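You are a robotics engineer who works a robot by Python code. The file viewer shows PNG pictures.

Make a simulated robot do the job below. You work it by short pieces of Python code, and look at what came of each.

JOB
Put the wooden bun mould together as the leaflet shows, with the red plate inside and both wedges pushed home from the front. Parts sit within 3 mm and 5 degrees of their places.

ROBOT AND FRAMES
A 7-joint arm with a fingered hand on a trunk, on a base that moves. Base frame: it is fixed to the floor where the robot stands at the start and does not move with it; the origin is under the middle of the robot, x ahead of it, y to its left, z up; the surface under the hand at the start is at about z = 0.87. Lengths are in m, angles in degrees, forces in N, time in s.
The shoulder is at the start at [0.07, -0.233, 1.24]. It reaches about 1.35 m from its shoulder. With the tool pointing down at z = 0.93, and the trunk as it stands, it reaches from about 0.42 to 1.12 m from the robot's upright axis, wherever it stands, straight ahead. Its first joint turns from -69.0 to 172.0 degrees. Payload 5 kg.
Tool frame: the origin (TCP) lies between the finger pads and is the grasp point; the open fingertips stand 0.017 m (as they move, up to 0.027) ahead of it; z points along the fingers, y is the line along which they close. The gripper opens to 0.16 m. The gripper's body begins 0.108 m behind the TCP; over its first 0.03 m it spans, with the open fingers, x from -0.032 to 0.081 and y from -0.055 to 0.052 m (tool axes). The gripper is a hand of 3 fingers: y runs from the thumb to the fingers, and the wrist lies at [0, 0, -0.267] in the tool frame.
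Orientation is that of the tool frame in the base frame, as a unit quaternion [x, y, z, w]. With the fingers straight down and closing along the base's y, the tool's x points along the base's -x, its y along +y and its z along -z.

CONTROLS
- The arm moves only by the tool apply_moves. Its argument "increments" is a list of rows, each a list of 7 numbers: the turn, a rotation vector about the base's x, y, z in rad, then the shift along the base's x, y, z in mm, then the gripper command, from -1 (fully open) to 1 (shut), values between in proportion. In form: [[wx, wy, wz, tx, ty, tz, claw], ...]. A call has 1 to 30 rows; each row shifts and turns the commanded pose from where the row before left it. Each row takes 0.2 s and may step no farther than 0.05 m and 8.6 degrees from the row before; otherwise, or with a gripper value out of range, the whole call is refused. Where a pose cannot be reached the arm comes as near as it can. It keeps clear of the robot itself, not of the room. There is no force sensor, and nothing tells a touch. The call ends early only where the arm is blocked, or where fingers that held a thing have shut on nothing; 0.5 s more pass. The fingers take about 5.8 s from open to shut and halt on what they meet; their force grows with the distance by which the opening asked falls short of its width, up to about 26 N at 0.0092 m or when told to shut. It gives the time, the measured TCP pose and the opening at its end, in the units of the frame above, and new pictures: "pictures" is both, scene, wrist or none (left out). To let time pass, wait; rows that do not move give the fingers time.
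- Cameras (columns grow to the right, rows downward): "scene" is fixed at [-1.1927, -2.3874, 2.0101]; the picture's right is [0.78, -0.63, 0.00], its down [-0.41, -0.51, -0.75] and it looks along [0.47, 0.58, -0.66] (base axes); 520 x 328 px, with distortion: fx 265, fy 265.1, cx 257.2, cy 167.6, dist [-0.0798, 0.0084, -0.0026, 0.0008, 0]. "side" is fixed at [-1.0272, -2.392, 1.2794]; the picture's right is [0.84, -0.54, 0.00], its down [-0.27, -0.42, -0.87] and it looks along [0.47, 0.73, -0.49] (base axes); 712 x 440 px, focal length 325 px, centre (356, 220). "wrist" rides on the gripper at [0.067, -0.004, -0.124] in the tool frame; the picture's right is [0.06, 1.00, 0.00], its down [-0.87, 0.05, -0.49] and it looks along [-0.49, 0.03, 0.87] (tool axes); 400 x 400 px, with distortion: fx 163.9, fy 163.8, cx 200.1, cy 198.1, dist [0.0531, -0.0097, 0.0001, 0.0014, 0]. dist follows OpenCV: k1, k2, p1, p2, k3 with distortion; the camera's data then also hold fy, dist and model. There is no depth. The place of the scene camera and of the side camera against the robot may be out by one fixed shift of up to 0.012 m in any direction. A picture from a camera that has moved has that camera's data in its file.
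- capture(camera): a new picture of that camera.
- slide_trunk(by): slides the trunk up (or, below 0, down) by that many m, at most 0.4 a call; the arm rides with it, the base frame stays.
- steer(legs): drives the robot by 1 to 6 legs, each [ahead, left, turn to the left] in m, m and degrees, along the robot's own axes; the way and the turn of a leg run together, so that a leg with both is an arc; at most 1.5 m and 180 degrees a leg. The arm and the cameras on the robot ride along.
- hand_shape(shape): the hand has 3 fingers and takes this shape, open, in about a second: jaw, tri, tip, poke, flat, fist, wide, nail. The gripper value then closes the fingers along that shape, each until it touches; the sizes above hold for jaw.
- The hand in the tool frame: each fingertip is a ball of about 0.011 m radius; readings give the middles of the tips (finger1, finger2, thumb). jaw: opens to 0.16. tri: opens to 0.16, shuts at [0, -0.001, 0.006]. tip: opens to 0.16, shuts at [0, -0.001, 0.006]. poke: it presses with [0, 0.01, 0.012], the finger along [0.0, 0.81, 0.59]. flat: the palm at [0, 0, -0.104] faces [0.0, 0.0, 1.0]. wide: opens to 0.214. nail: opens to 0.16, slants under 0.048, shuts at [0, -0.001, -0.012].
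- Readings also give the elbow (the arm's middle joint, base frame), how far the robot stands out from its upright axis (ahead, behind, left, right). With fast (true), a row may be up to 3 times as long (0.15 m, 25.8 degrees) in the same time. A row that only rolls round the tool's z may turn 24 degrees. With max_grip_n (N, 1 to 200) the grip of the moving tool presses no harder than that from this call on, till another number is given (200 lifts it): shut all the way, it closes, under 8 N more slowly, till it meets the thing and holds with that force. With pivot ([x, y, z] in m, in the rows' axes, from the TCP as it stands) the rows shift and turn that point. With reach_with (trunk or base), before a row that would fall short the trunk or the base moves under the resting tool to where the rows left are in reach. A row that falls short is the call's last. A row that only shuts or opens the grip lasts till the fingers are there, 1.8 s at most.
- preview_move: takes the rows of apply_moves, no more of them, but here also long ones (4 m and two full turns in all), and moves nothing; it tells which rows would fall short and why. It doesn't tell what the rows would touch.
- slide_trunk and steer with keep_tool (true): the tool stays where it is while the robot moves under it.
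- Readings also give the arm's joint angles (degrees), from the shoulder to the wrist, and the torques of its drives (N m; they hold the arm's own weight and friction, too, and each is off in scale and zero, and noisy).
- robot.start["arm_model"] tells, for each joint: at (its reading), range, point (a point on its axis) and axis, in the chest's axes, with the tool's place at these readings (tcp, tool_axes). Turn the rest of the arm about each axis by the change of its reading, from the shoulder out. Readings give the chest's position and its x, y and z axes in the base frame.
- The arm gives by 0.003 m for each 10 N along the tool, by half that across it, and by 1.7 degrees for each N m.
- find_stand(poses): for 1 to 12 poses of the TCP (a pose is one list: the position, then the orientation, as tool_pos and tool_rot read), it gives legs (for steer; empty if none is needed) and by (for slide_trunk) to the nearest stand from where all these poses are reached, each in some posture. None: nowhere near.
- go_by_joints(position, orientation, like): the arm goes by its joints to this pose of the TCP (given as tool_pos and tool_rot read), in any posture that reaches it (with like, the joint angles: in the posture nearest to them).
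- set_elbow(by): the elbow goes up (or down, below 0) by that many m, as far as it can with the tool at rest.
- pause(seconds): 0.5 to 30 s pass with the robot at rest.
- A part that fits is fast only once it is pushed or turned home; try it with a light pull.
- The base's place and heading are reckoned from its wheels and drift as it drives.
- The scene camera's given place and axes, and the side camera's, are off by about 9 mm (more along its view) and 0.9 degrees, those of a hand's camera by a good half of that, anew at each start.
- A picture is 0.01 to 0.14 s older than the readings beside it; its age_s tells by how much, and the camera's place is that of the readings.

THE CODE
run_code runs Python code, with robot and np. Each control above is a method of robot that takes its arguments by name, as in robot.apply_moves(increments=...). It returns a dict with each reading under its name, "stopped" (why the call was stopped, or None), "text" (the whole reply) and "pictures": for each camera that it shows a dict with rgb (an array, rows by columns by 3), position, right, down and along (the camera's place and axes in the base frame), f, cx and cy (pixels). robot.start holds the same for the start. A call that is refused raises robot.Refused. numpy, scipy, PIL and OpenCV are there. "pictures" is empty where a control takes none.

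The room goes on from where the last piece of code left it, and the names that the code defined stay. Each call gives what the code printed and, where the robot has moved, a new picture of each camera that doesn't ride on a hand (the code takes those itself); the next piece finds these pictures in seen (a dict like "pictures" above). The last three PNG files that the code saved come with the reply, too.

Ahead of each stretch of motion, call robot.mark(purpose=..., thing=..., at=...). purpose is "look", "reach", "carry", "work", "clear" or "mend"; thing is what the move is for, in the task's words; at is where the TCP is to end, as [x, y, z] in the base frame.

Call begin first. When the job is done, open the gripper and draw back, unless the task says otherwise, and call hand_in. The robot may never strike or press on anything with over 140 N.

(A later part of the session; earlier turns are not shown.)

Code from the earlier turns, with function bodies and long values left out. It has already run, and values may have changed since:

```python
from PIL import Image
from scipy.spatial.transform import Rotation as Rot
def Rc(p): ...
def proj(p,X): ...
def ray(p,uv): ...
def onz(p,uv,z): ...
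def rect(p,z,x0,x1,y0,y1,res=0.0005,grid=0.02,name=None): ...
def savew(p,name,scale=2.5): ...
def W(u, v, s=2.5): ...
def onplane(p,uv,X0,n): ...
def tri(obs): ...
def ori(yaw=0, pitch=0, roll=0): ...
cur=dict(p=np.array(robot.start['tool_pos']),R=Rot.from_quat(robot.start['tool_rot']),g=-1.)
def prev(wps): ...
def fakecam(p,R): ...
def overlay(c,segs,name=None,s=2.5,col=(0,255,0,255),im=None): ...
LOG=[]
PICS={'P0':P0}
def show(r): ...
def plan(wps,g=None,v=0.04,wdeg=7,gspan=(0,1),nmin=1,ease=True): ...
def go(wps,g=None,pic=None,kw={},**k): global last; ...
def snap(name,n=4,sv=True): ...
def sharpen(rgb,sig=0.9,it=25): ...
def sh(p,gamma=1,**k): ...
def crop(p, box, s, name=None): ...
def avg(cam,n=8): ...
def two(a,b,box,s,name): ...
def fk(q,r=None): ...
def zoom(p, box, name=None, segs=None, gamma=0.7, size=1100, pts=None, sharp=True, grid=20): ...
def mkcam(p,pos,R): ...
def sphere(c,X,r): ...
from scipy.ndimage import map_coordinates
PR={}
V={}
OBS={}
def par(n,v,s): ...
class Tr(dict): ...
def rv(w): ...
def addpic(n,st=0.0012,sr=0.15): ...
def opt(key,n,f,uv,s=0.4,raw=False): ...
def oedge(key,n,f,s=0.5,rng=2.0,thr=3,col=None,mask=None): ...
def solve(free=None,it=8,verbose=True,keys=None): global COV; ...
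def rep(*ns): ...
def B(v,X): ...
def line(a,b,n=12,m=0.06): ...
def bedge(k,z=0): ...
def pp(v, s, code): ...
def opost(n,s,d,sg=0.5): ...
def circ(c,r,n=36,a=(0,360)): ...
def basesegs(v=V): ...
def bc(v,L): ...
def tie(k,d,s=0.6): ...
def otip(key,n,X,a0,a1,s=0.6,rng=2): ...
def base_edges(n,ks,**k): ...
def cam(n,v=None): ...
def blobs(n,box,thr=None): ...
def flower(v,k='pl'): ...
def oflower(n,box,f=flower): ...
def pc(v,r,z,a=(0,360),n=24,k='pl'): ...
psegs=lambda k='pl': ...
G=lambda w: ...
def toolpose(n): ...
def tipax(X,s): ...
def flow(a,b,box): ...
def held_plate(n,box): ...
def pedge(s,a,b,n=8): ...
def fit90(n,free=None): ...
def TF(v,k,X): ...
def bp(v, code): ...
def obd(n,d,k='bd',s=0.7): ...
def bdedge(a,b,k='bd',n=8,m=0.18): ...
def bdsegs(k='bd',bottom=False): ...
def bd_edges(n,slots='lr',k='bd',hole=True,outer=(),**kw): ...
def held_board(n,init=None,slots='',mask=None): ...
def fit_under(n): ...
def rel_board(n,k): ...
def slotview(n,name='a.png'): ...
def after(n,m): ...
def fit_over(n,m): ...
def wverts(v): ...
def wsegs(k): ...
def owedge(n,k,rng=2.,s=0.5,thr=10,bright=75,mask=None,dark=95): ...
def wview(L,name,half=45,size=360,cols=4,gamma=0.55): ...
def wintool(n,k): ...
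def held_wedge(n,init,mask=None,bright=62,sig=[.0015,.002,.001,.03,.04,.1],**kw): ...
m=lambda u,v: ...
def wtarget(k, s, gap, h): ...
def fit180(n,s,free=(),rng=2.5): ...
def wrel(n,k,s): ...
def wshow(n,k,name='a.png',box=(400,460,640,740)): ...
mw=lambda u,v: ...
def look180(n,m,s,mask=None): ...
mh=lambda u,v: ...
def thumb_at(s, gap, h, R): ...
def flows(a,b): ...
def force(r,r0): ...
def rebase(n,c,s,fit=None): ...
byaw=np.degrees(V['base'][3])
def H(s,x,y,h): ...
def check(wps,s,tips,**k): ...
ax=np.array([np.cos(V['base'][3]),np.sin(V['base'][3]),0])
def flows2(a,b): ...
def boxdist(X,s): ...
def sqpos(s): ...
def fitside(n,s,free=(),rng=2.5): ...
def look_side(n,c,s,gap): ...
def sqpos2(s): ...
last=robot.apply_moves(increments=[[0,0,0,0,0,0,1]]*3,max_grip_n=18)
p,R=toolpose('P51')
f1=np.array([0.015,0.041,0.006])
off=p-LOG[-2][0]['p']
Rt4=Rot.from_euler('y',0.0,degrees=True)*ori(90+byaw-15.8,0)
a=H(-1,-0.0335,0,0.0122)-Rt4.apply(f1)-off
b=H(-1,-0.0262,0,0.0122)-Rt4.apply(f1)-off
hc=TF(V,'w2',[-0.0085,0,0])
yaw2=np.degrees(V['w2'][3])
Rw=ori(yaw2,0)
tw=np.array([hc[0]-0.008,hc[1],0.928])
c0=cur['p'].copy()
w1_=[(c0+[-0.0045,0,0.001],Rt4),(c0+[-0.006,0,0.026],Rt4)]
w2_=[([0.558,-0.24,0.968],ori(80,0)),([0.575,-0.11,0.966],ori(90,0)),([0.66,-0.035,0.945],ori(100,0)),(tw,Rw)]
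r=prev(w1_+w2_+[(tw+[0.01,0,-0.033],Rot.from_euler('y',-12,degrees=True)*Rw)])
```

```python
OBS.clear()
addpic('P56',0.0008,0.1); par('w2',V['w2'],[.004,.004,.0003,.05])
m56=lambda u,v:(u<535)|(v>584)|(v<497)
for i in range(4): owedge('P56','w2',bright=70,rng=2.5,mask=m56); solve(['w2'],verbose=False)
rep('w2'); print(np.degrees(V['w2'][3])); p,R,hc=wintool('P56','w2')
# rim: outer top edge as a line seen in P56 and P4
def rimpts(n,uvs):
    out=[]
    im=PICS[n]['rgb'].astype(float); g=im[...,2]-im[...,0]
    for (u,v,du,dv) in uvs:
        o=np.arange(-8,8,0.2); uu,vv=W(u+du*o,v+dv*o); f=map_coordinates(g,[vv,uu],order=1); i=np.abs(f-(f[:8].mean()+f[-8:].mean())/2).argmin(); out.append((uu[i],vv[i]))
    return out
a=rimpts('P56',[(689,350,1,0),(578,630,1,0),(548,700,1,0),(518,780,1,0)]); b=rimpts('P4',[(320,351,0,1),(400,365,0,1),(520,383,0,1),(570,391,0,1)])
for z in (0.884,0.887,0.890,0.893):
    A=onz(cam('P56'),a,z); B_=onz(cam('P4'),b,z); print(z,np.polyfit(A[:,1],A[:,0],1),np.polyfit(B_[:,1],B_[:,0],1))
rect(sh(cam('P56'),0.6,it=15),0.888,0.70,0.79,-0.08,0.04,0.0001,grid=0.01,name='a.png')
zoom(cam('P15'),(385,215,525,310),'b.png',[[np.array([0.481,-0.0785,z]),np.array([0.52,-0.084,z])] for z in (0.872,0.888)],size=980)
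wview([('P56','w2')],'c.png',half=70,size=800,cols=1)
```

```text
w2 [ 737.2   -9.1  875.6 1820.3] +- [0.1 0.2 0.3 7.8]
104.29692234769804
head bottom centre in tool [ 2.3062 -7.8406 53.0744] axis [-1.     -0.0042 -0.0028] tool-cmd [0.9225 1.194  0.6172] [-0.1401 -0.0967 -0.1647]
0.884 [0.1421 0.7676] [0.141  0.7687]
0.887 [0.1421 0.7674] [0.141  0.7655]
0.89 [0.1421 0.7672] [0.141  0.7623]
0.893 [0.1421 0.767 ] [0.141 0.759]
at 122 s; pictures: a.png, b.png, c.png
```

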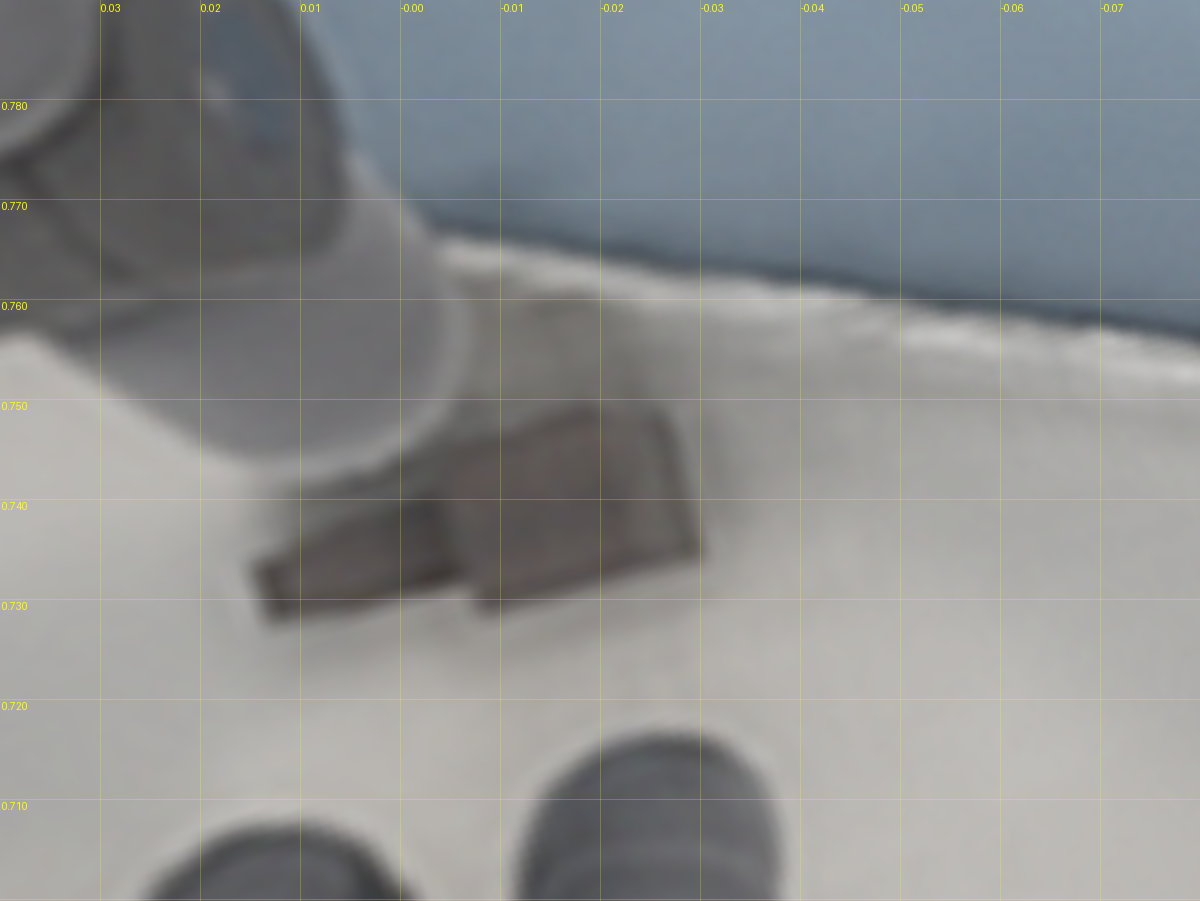

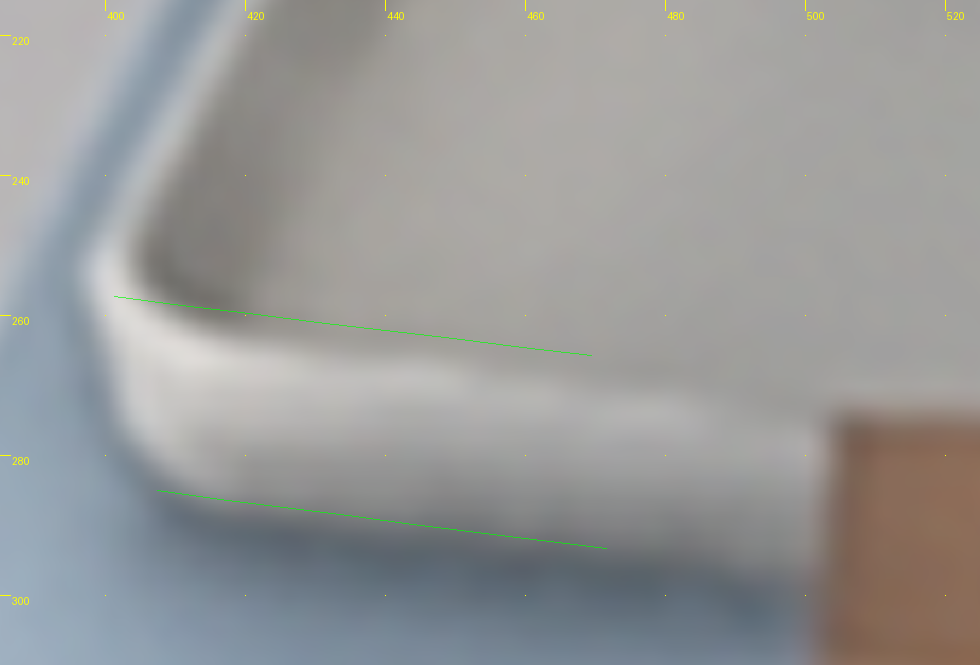

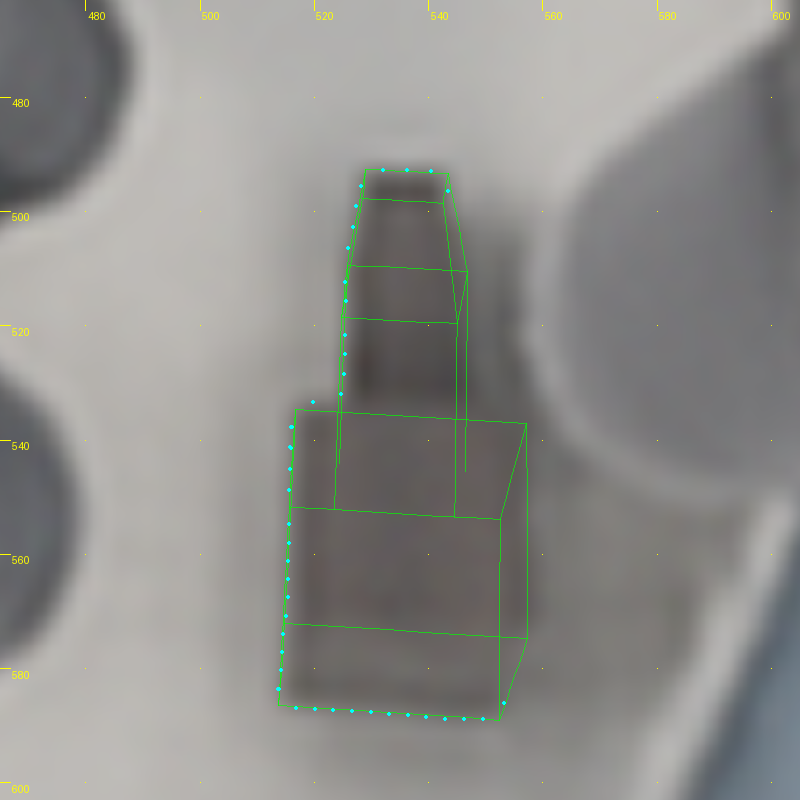

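```python
off=p-cur['p']; a2=V['w2'][3]; Rw=ori(np.degrees(a2)+0.15,0); wa=np.array([np.cos(a2),np.sin(a2),0])
Rtl=Rot.from_rotvec(wa*np.radians(-10))*Rw
tg=TF(V,'w2',[-0.0084,-0.0187,0.0217])-Rtl.apply([0,-0.017,0.0047])-off; print(tg)
go([(tg+[0,0,0.014],Rtl),(tg,Rtl)],v=0.007,wdeg=4,g=G(0.020),gspan=(0,0.5)); snap('P57',16,False)
def refit_cam(n,m,k,mask):
    addpic(n,0.0008,0.1); PR['c'+n]=(V['c'+m].copy(),PR['c'+n][1]); V['c'+n]=V['c'+m].copy()
    for i in range(3): owedge(n,k,bright=62,rng=2,mask=mask); solve(['c'+n],verbose=False)
    p,R,hc=wintool(n,k); print('tips in wedge frame\n',((R.apply(last['fingertips'])+p-V[k][:3])@rv([0,0,V[k][3]]))*1000); return p,R,hc
p,R,hc=refit_cam('P57','P56','w2',lambda u,v:(v<470)|((v>545)&(u>503)&(u<535)))
wview([('P57','w2')],'a.png',half=120,size=1000,cols=1)
```

```text
[ 0.7395 -0.0182  0.8983]
t 123.2 pos [0.7391, -0.0183, 0.8999] err mm [-0.4 -0.1  1.6] rot err [-0.01 -0.05  0.06] w 0.0209 stopped None
  tips [[0.0142, 0.0211, 0.006], [-0.0151, 0.0206, 0.0079], [0.0003, -0.0223, 0.0057]] elbow [0.405, -0.3377, 1.3996] q [108.6, 13.9, -121.5, 80.6, -59.8, 13.6, -36.3] tq [60.3, 0.21, 16.87, -7.75, 0.36, -0.16, 0.19]
head bottom centre in tool [-0.6066  5.608  24.2315] axis [-1.     -0.0022 -0.0007] tool-cmd [1.0907 0.9835 2.0817] [ 0.0019 -0.1497 -0.0315]
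tips in wedge frame
 [[-22.9402  18.4311  15.2334]
 [  6.3595  17.6637  13.4197]
 [ -8.9452 -24.2091  23.1586]]
at 123 s; pictures: scene, side, a.png
```

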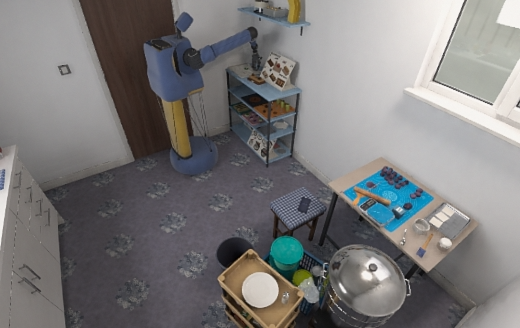

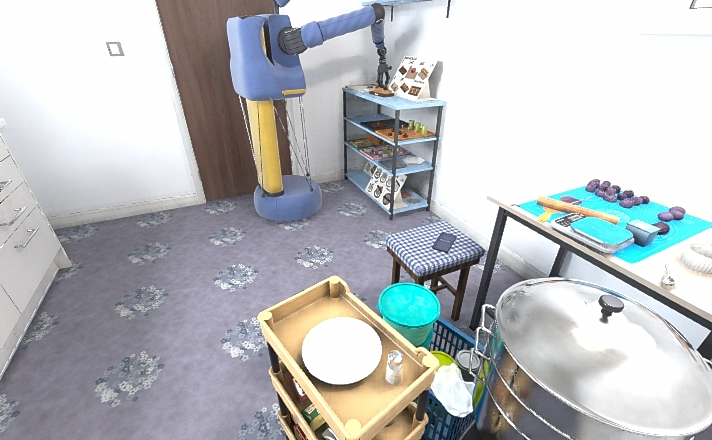

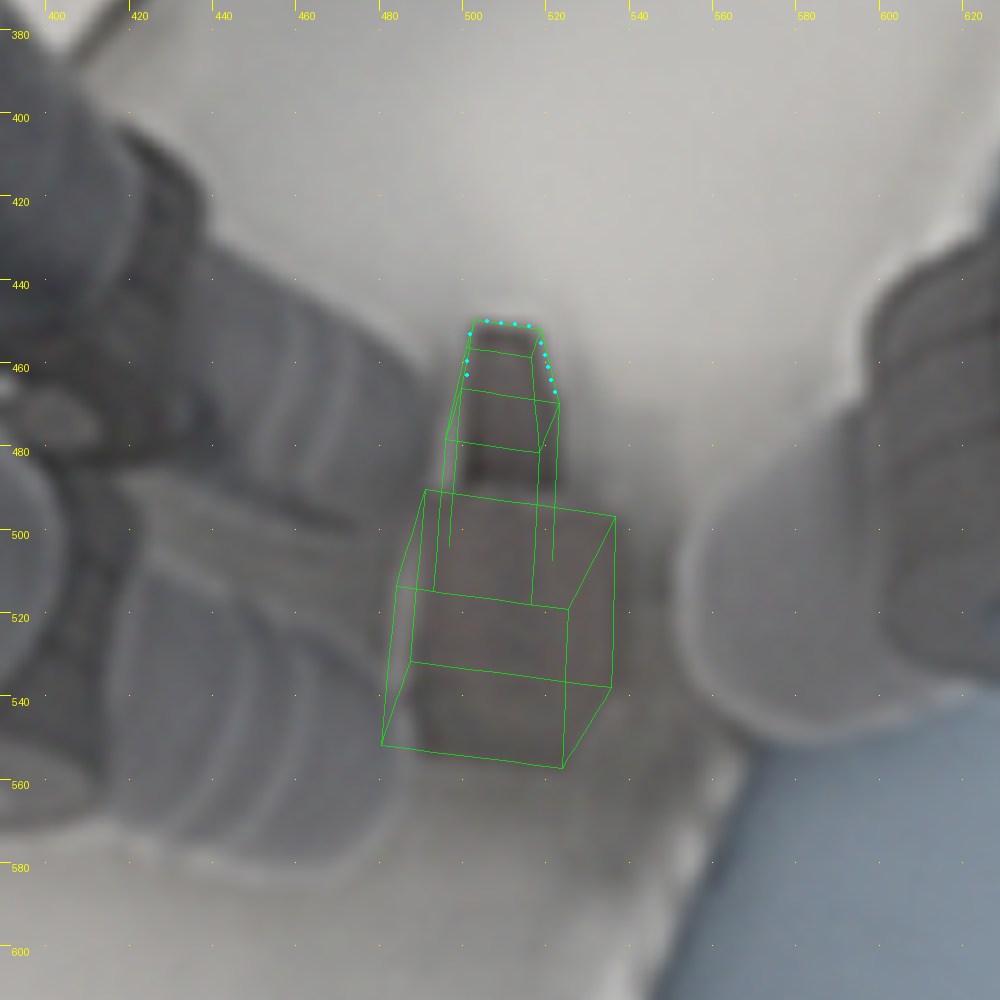

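```python
dd=np.array([-1.0,-0.25,-0.9])
last=robot.apply_moves(increments=[[0,0,0,*[float(x) for x in dd],1],[0,0,0,0,0,0,1],[0,0,0,0,0,0,1]],max_grip_n=3.5); cur['g']=1.; cur['p']=cur['p']+dd/1000; show(last)
snap('P58',8,False)
Image.fromarray(np.hstack([zoom(PICS[n],(440,420,600,590),size=750,gamma=0.6) for n in ('P57','P58')])).save('b.png')
```

```text
t 124.3 pos [0.7393, -0.0178, 0.901] err mm [0.8 0.7 3.6] rot err [ 0.17 -0.19  0.08] w 0.0131 stopped None
  tips [[0.0152, 0.0169, 0.0062], [-0.0148, 0.0137, 0.0059], [-0.0006, -0.0183, 0.0051]] elbow [0.403, -0.3383, 1.3996] q [108.6, 14.1, -121.4, 80.9, -59.7, 13.3, -36.1] tq [57.39, -1.16, 15.05, -6.66, -0.03, 0.39, 0.12]
at 124 s; pictures: scene, side, b.png
```

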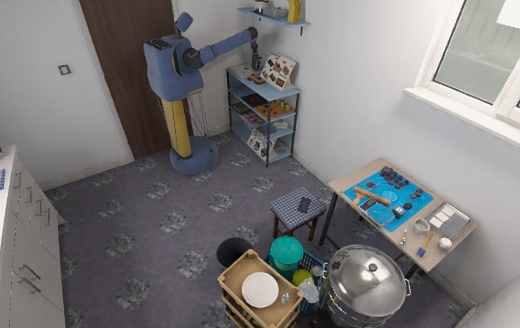

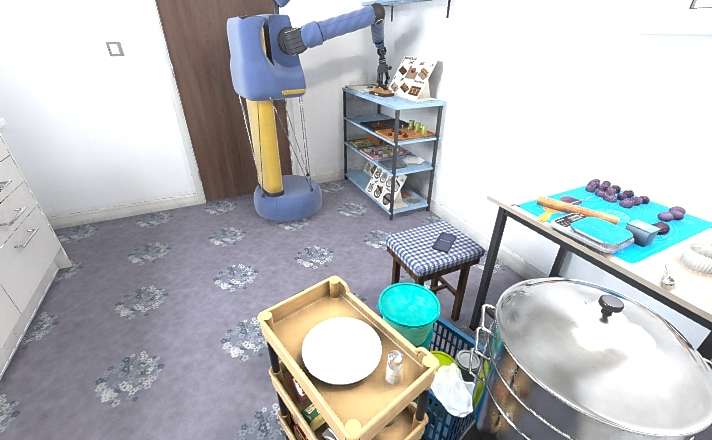

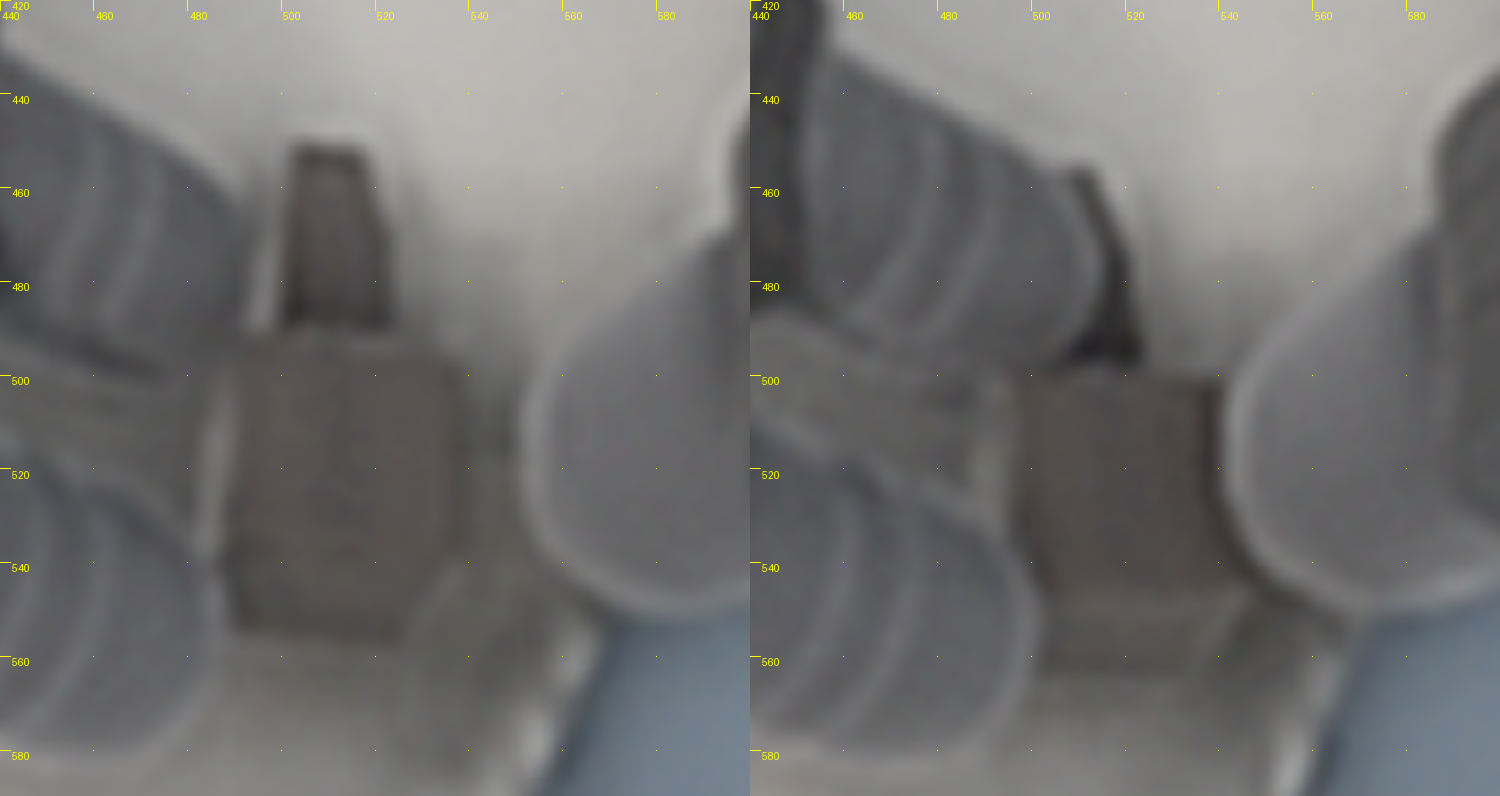

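```python
c0=cur['p'].copy()
robot.mark(purpose='work',thing='second wedge',at=[float(x) for x in c0+[-0.021,0,0.001]])
go([(c0+[-0.002,0,0.001],Rtl),(c0+[-0.021,0,0.0008],Rtl)],v=0.0035); snap('P59',16); addpic('P59')
zoom(PICS['P59'],(420,400,660,620),'b.png',size=900,gamma=0.6)
```

```text
t 126.2 pos [0.7169, -0.0175, 0.9011] err mm [-0.6  1.   2.9] rot err [-0.08 -0.15 -0.01] w 0.013 stopped None
  tips [[0.0152, 0.0169, 0.0062], [-0.0154, 0.0124, 0.006], [-0.0002, -0.0188, 0.0037]] elbow [0.4006, -0.348, 1.4075] q [109.5, 15.0, -121.6, 84.7, -59.4, 12.4, -33.8] tq [57.66, -0.45, 16.32, -7.31, 0.16, 0.04, 0.15]
at 126 s; pictures: scene, side, P59.png, b.png
```

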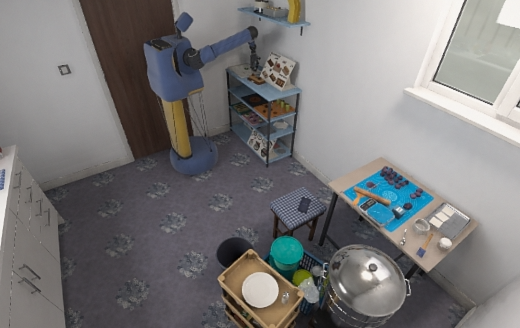

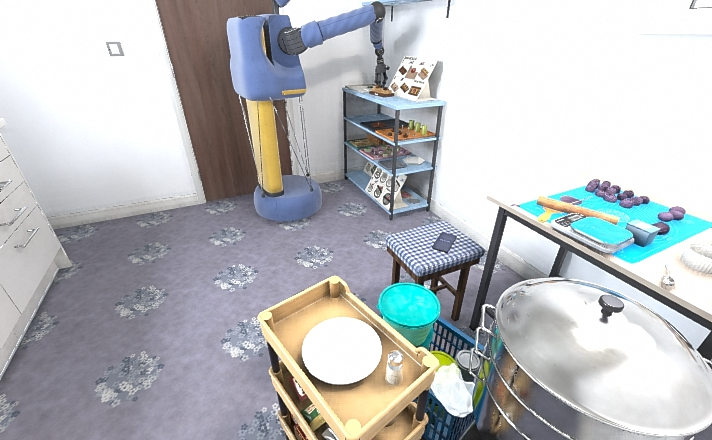

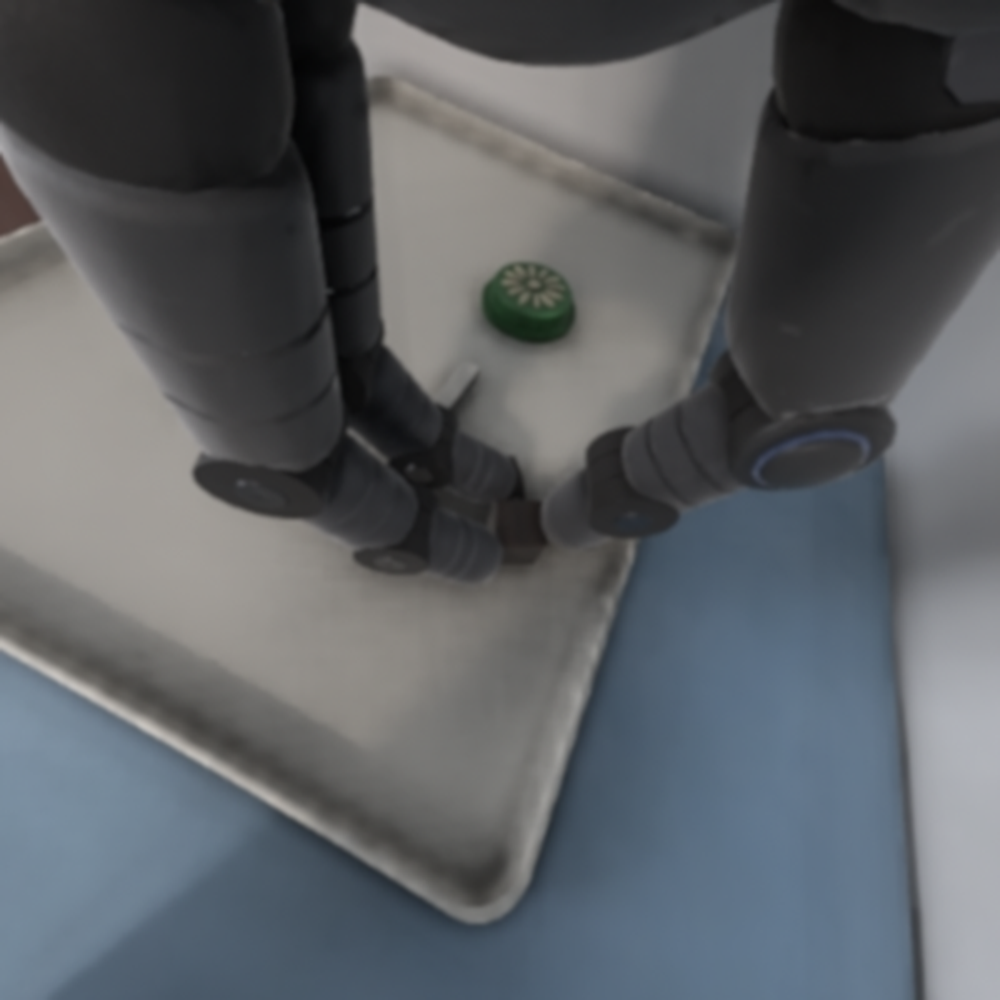

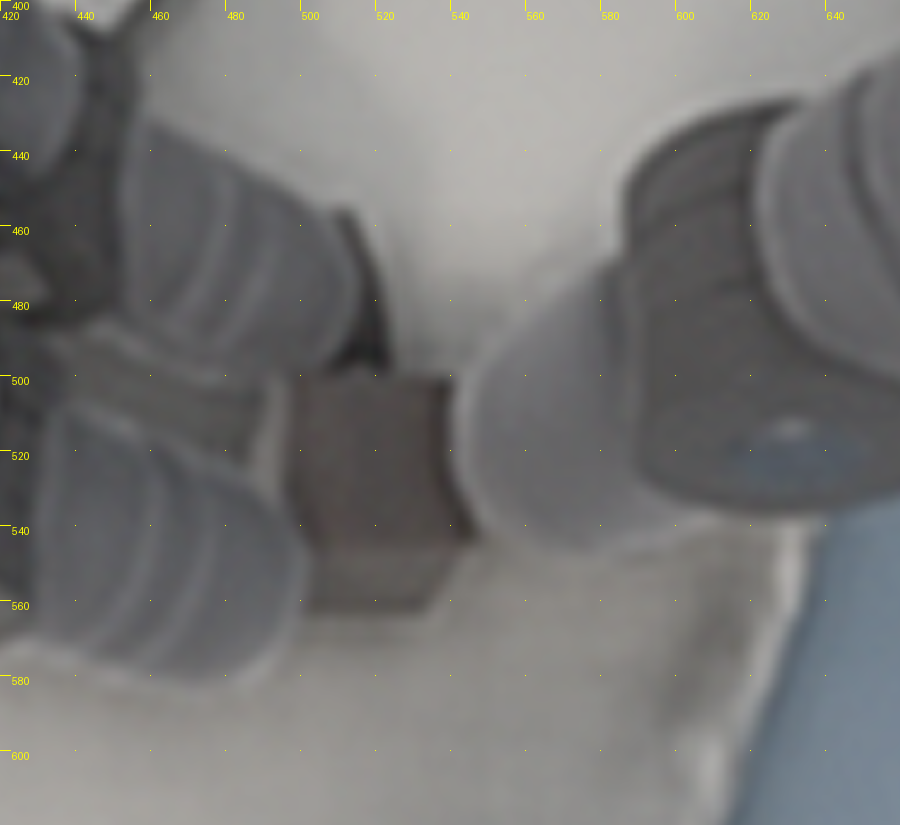

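```python
OBS.clear(); V['cP59']=V['cP57'].copy()
par('w3',V['w2']+[-0.02,0,0,0.14],[.01,.01,.0003,.2])
opt('P59w','P59',lambda v:TF(v,'w3',wverts(v)[[5,6,2,3,18]]),[(496,499),(541,500),(547,545),(533,564),(513,455)])
solve(['w3']); rep('w3'); print(np.degrees(V['w3'][3]))
a=rimpts('P59',[(705,370,1,0),(610,630,1,0),(587,700,1,0),(561,780,1,0)]); A=onz(cam('P59'),a,0.885); print('rim',np.polyfit(A[:,1],A[:,0],1))
robot.mark(purpose='reach',thing='second wedge',at=[float(x) for x in TF(V,'w3',[-0.0084,0,0.0193])])
go([(cur['p'],Rtl)],g=G(0.024)); snap('P60',16,False); addpic('P60'); V['cP60']=V['cP57'].copy()
PR['w3']=(V['w3'].copy(),np.array([.002,.002,.0003,.1])); OBS.clear()
for i in range(3): owedge('P60','w3',bright=62,rng=2,mask=lambda u,v:(u>497)|((v>497)&(v<520)),thr=7); solve(['w3'],verbose=False)
rep('w3'); p,R,hc=wintool('P60','w3'); off=p-cur['p']
Rw=ori(np.degrees(V['w3'][3]),0); tg=TF(V,'w3',[-0.0084,0,0])-Rw.apply([0,0.0012,0.0195])-off
go([(tg,Rw)],v=0.003,wdeg=4); snap('P61',16,False)
p,R,hc=refit_cam('P61','P60','w3',lambda u,v:(u>497)|((v>497)&(v<520)))
wview([('P60','w3'),('P61','w3')],'a.png',half=90,size=750,cols=2)
```

```text
{'P59w': 1.1}
w3 [ 717.9  -10.5  875.7 1953.1] +- [ 0.2  0.3  0.3 10.9]
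111.90265659755771
rim [0.1752 0.7694]
t 127.4 pos [0.7168, -0.0175, 0.9006] err mm [-0.7  1.   2.4] rot err [-0.08 -0.15 -0.01] w 0.0238 stopped None
  tips [[0.0153, 0.0224, 0.0057], [-0.0146, 0.0216, 0.0063], [0.0009, -0.0238, 0.004]] elbow [0.3982, -0.35, 1.4071] q [109.5, 15.0, -121.7, 84.7, -59.4, 12.4, -33.8] tq [59.02, -0.15, 16.81, -8.04, 0.27, -0.03, 0.16]
w3 [ 718.3  -11.3  875.9 1952.9] +- [0.1 0.2 0.3 7.5]
head bottom centre in tool [ 2.8244  2.4274 24.0509] axis [-0.9916  0.127  -0.0227] tool-cmd [1.3808 1.8797 1.7631] [ 0.0661 -0.1377  0.0385]
t 128.6 pos [0.7192, -0.019, 0.895] err mm [-2.   1.5  1.4] rot err [ 0.16  0.03 -0.13] w 0.0239 stopped None
  tips [[0.0153, 0.0224, 0.0057], [-0.0146, 0.0216, 0.0063], [0.0009, -0.0238, 0.004]] elbow [0.4085, -0.2968, 1.4027] q [108.8, 9.6, -124.8, 74.2, -64.0, 25.9, -46.8] tq [62.05, 1.95, 15.41, -8.36, -0.18, 0.13, 0.23]
head bottom centre in tool [ 0.4005  1.0734 18.8766] axis [-1.      0.0035  0.002 ] tool-cmd [0.9977 2.422  1.142 ] [ 0.139  -0.0355 -0.2026]
tips in wedge frame
 [[-22.9631  21.3987  13.115 ]
 [  6.935   20.4921  12.5766]
 [ -8.7301 -24.8493  14.9123]]
at 129 s; pictures: scene, side, a.png
```

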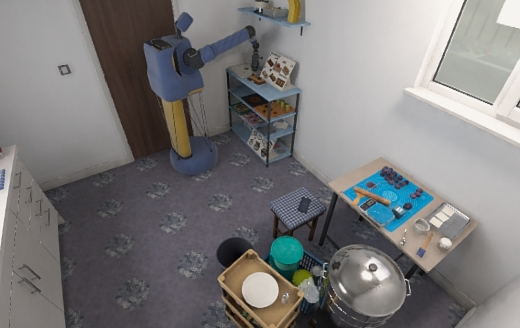

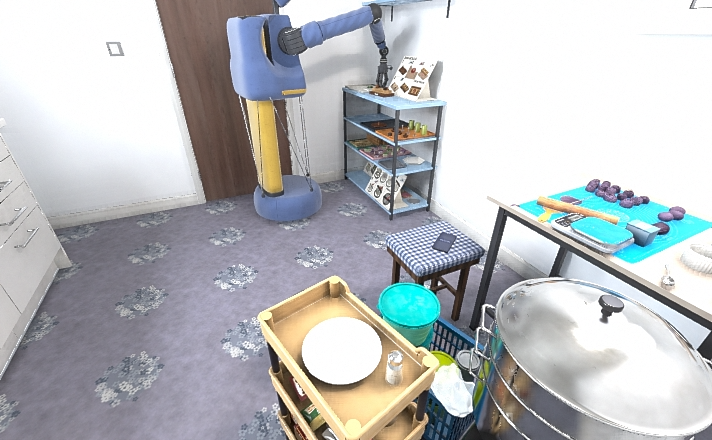

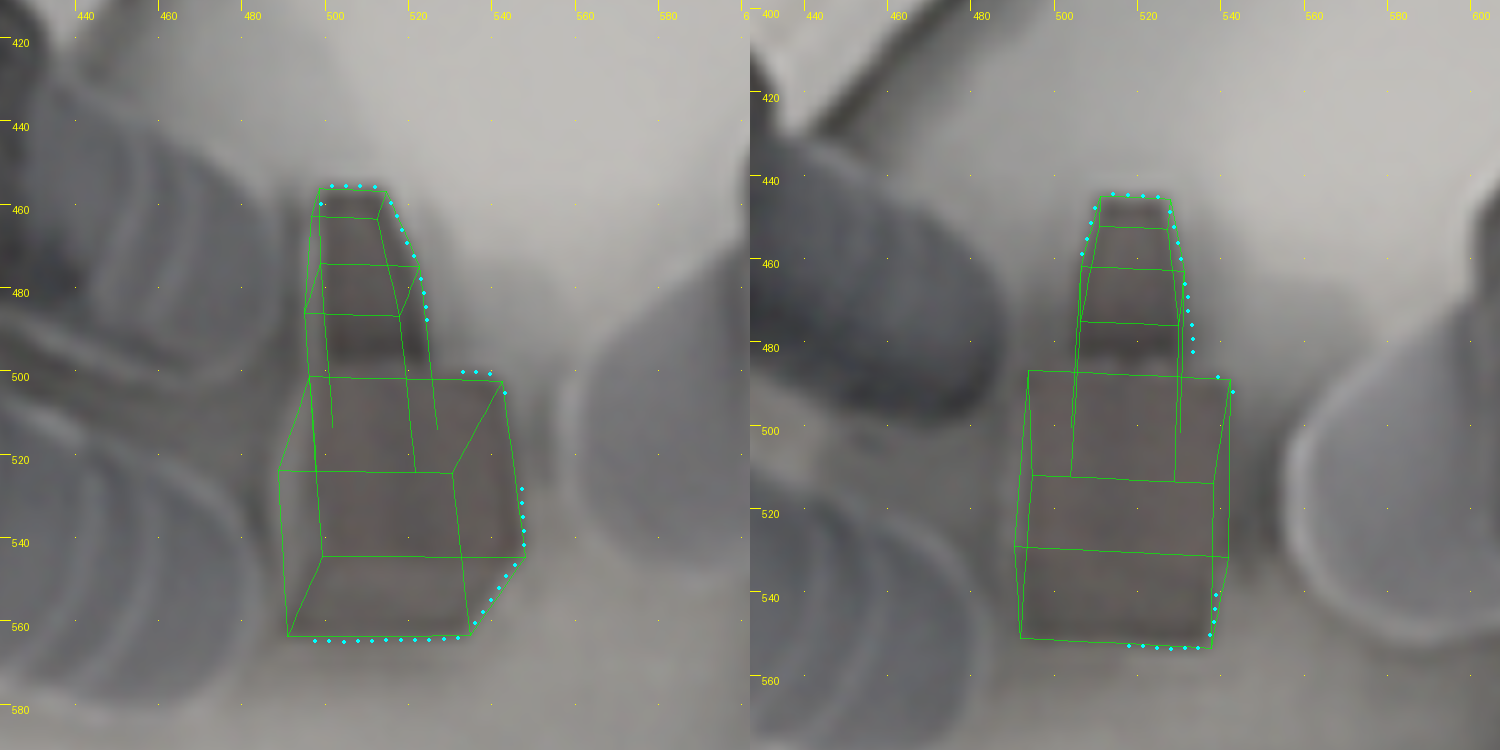

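```python
print(A)
last=robot.apply_moves(increments=[[0,0,0,0,0,0,1]]*2,max_grip_n=6); cur['g']=1.; show(last)
snap('P62',4,False)
robot.mark(purpose='carry',thing='second wedge',at=[0.517,-0.182,0.936])
dz=[1,3,5,7,4]
last=robot.apply_moves(increments=[[0,0,0,0,0,z,1] for z in dz]); cur['p']=cur['p']+[0,0,sum(dz)/1000]; show(last)
snap('P63',24,False); addpic('P63')
m=lambda u,v:(v<455)|((u>520)&(v<492))|((v>548)&(u>505))|((u<497)&(v>503)&(v<518))
k2=held_wedge('P63',[-0.0082,0.0018,0.0195,0,np.pi,0],m,sig=[.0015,.002,.0007,.02,.02,.1])
wview([('P63@',k2)],'a.png',half=90,size=900,cols=1)
Image.fromarray(np.hstack([zoom(PICS[n],(440,420,600,590),size=750,gamma=0.6) for n in ('P62','P63')])).save('b.png')
```

```text
[[ 0.7884  0.1075  0.885 ]
 [ 0.7615 -0.04    0.885 ]
 [ 0.7583 -0.0632  0.885 ]
 [ 0.7551 -0.085   0.885 ]]
t 129.8 pos [0.7192, -0.0191, 0.8949] err mm [-2.   1.4  1.3] rot err [-0.   -0.   -0.13] w 0.0126 stopped None
  tips [[0.0148, 0.0174, 0.0058], [-0.0148, 0.0169, 0.0058], [0.0001, -0.0171, 0.0037]] elbow [0.4096, -0.2961, 1.4005] q [108.8, 9.5, -124.8, 74.2, -64.1, 25.9, -46.8] tq [61.19, 1.41, 15.03, -8.72, -0.05, 0.06, 0.25]
t 131.3 pos [0.7213, -0.0214, 0.915] err mm [ 0.1 -0.9  1.4] rot err [ 0.09 -0.06 -0.13] w 0.0123 stopped None
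  tips [[0.0148, 0.0174, 0.0058], [-0.0148, 0.0169, 0.0058], [-0.0003, -0.0166, 0.0052]] elbow [0.4088, -0.3006, 1.4143] q [110.1, 9.7, -124.5, 74.3, -65.0, 26.8, -47.2] tq [61.04, 0.7, 15.21, -8.68, -0.09, 0.27, 0.15]
hwP63 origin [-7.4129  0.0501 18.7851] tip [-35.9978  -0.8886  18.612 ] ypr [-178.119     0.3468  177.4153]
at 131 s; pictures: scene, side, a.png, b.png
```

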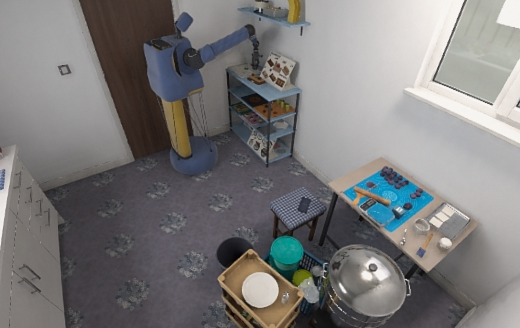

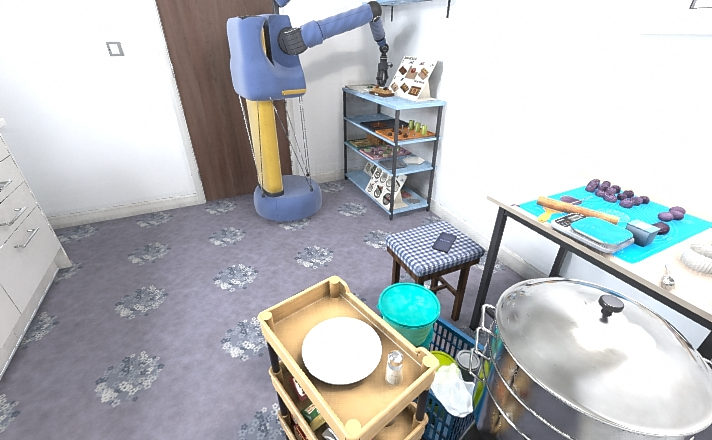

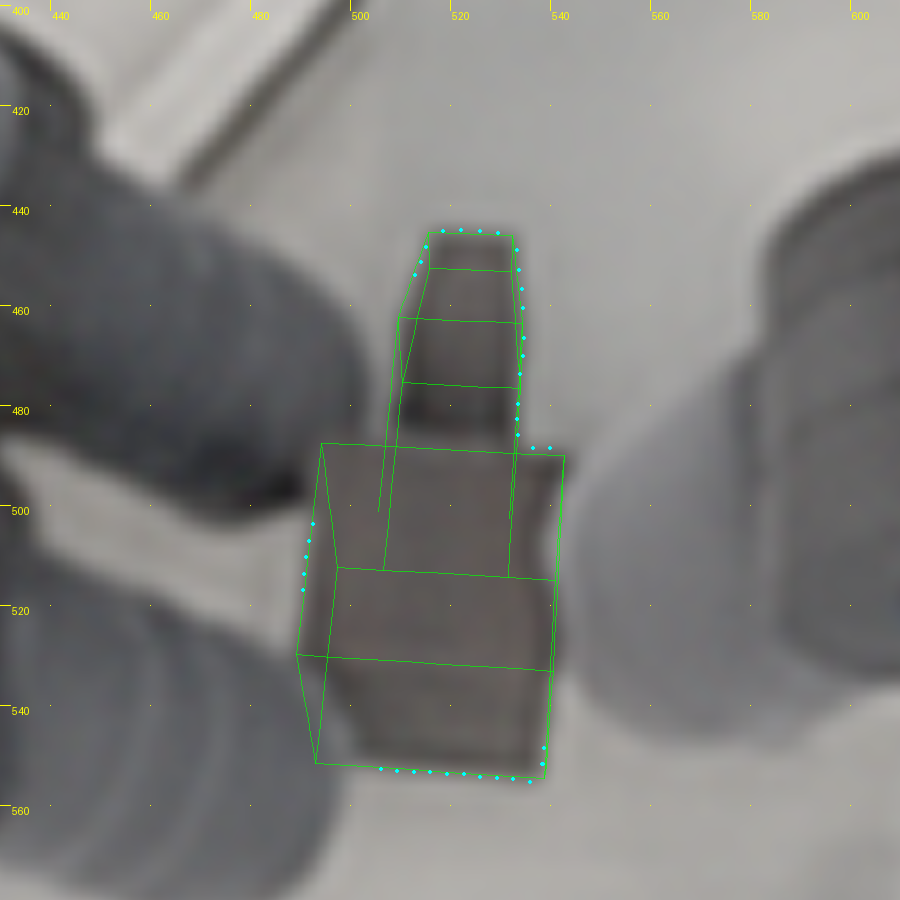

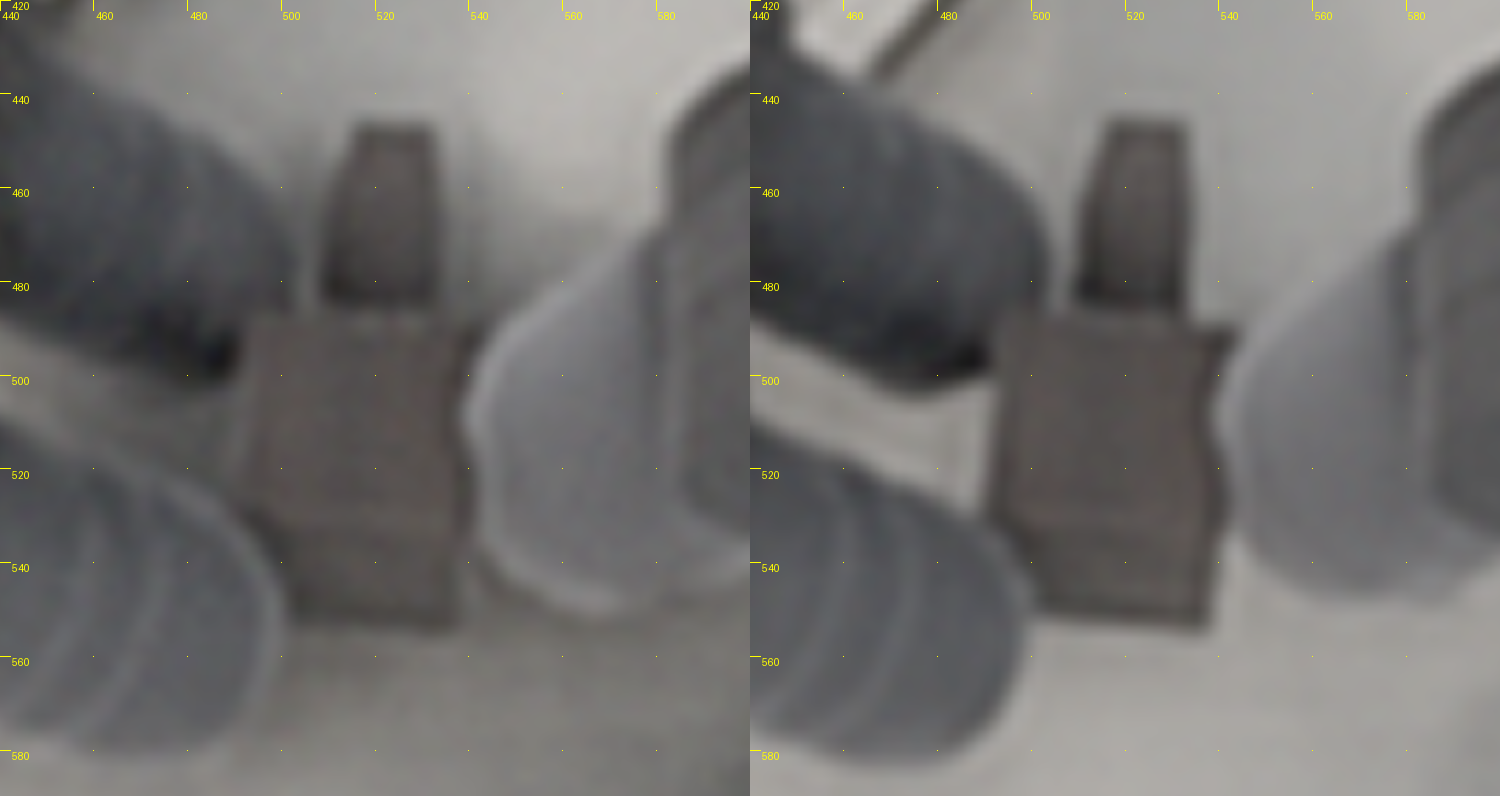

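```python
tp,Rt,yaw=wtarget(k2,1,0.006,0.0025); print(tp,yaw)
wps=[([0.66,-0.03,0.94],ori(85,0)),([0.54,-0.085,0.953],ori(35,0)),(tp+[-0.002,0.02,0.006],ori(yaw+6,0)),(tp,Rt)]
r=prev(wps)
if 'every row' in r['text']:
    go(wps,v=0.024,wdeg=7.2); snap('P64',24); addpic('P64',0.002,0.15)
    zoom(cam('P64'),(400,320,700,620),'a.png',basesegs(),size=900)
```

```text
[ 0.503  -0.1843  0.9386] 3.2102339430512075
every row is in reach
fingertips at the last pose, as now bent (base frame): [[0.487, -0.168, 0.934], [0.517, -0.166, 0.934], [0.504, -0.201, 0.935]]
t 135.8 pos [0.5016, -0.1846, 0.9396] err mm [-1.4 -0.3  1. ] rot err [ 0.11  0.12 -0.  ] w 0.0112 stopped None
  tips [[0.0151, 0.016, 0.0064], [-0.0153, 0.0162, 0.0055], [0.0002, -0.0184, 0.0046]] elbow [0.3071, -0.5445, 1.4257] q [114.9, 36.9, -116.9, 114.4, -71.8, 13.2, 71.6] tq [47.43, -8.0, 17.74, -4.51, -0.13, 0.14, 0.23]
at 136 s; pictures: scene, side, P64.png, a.png
```

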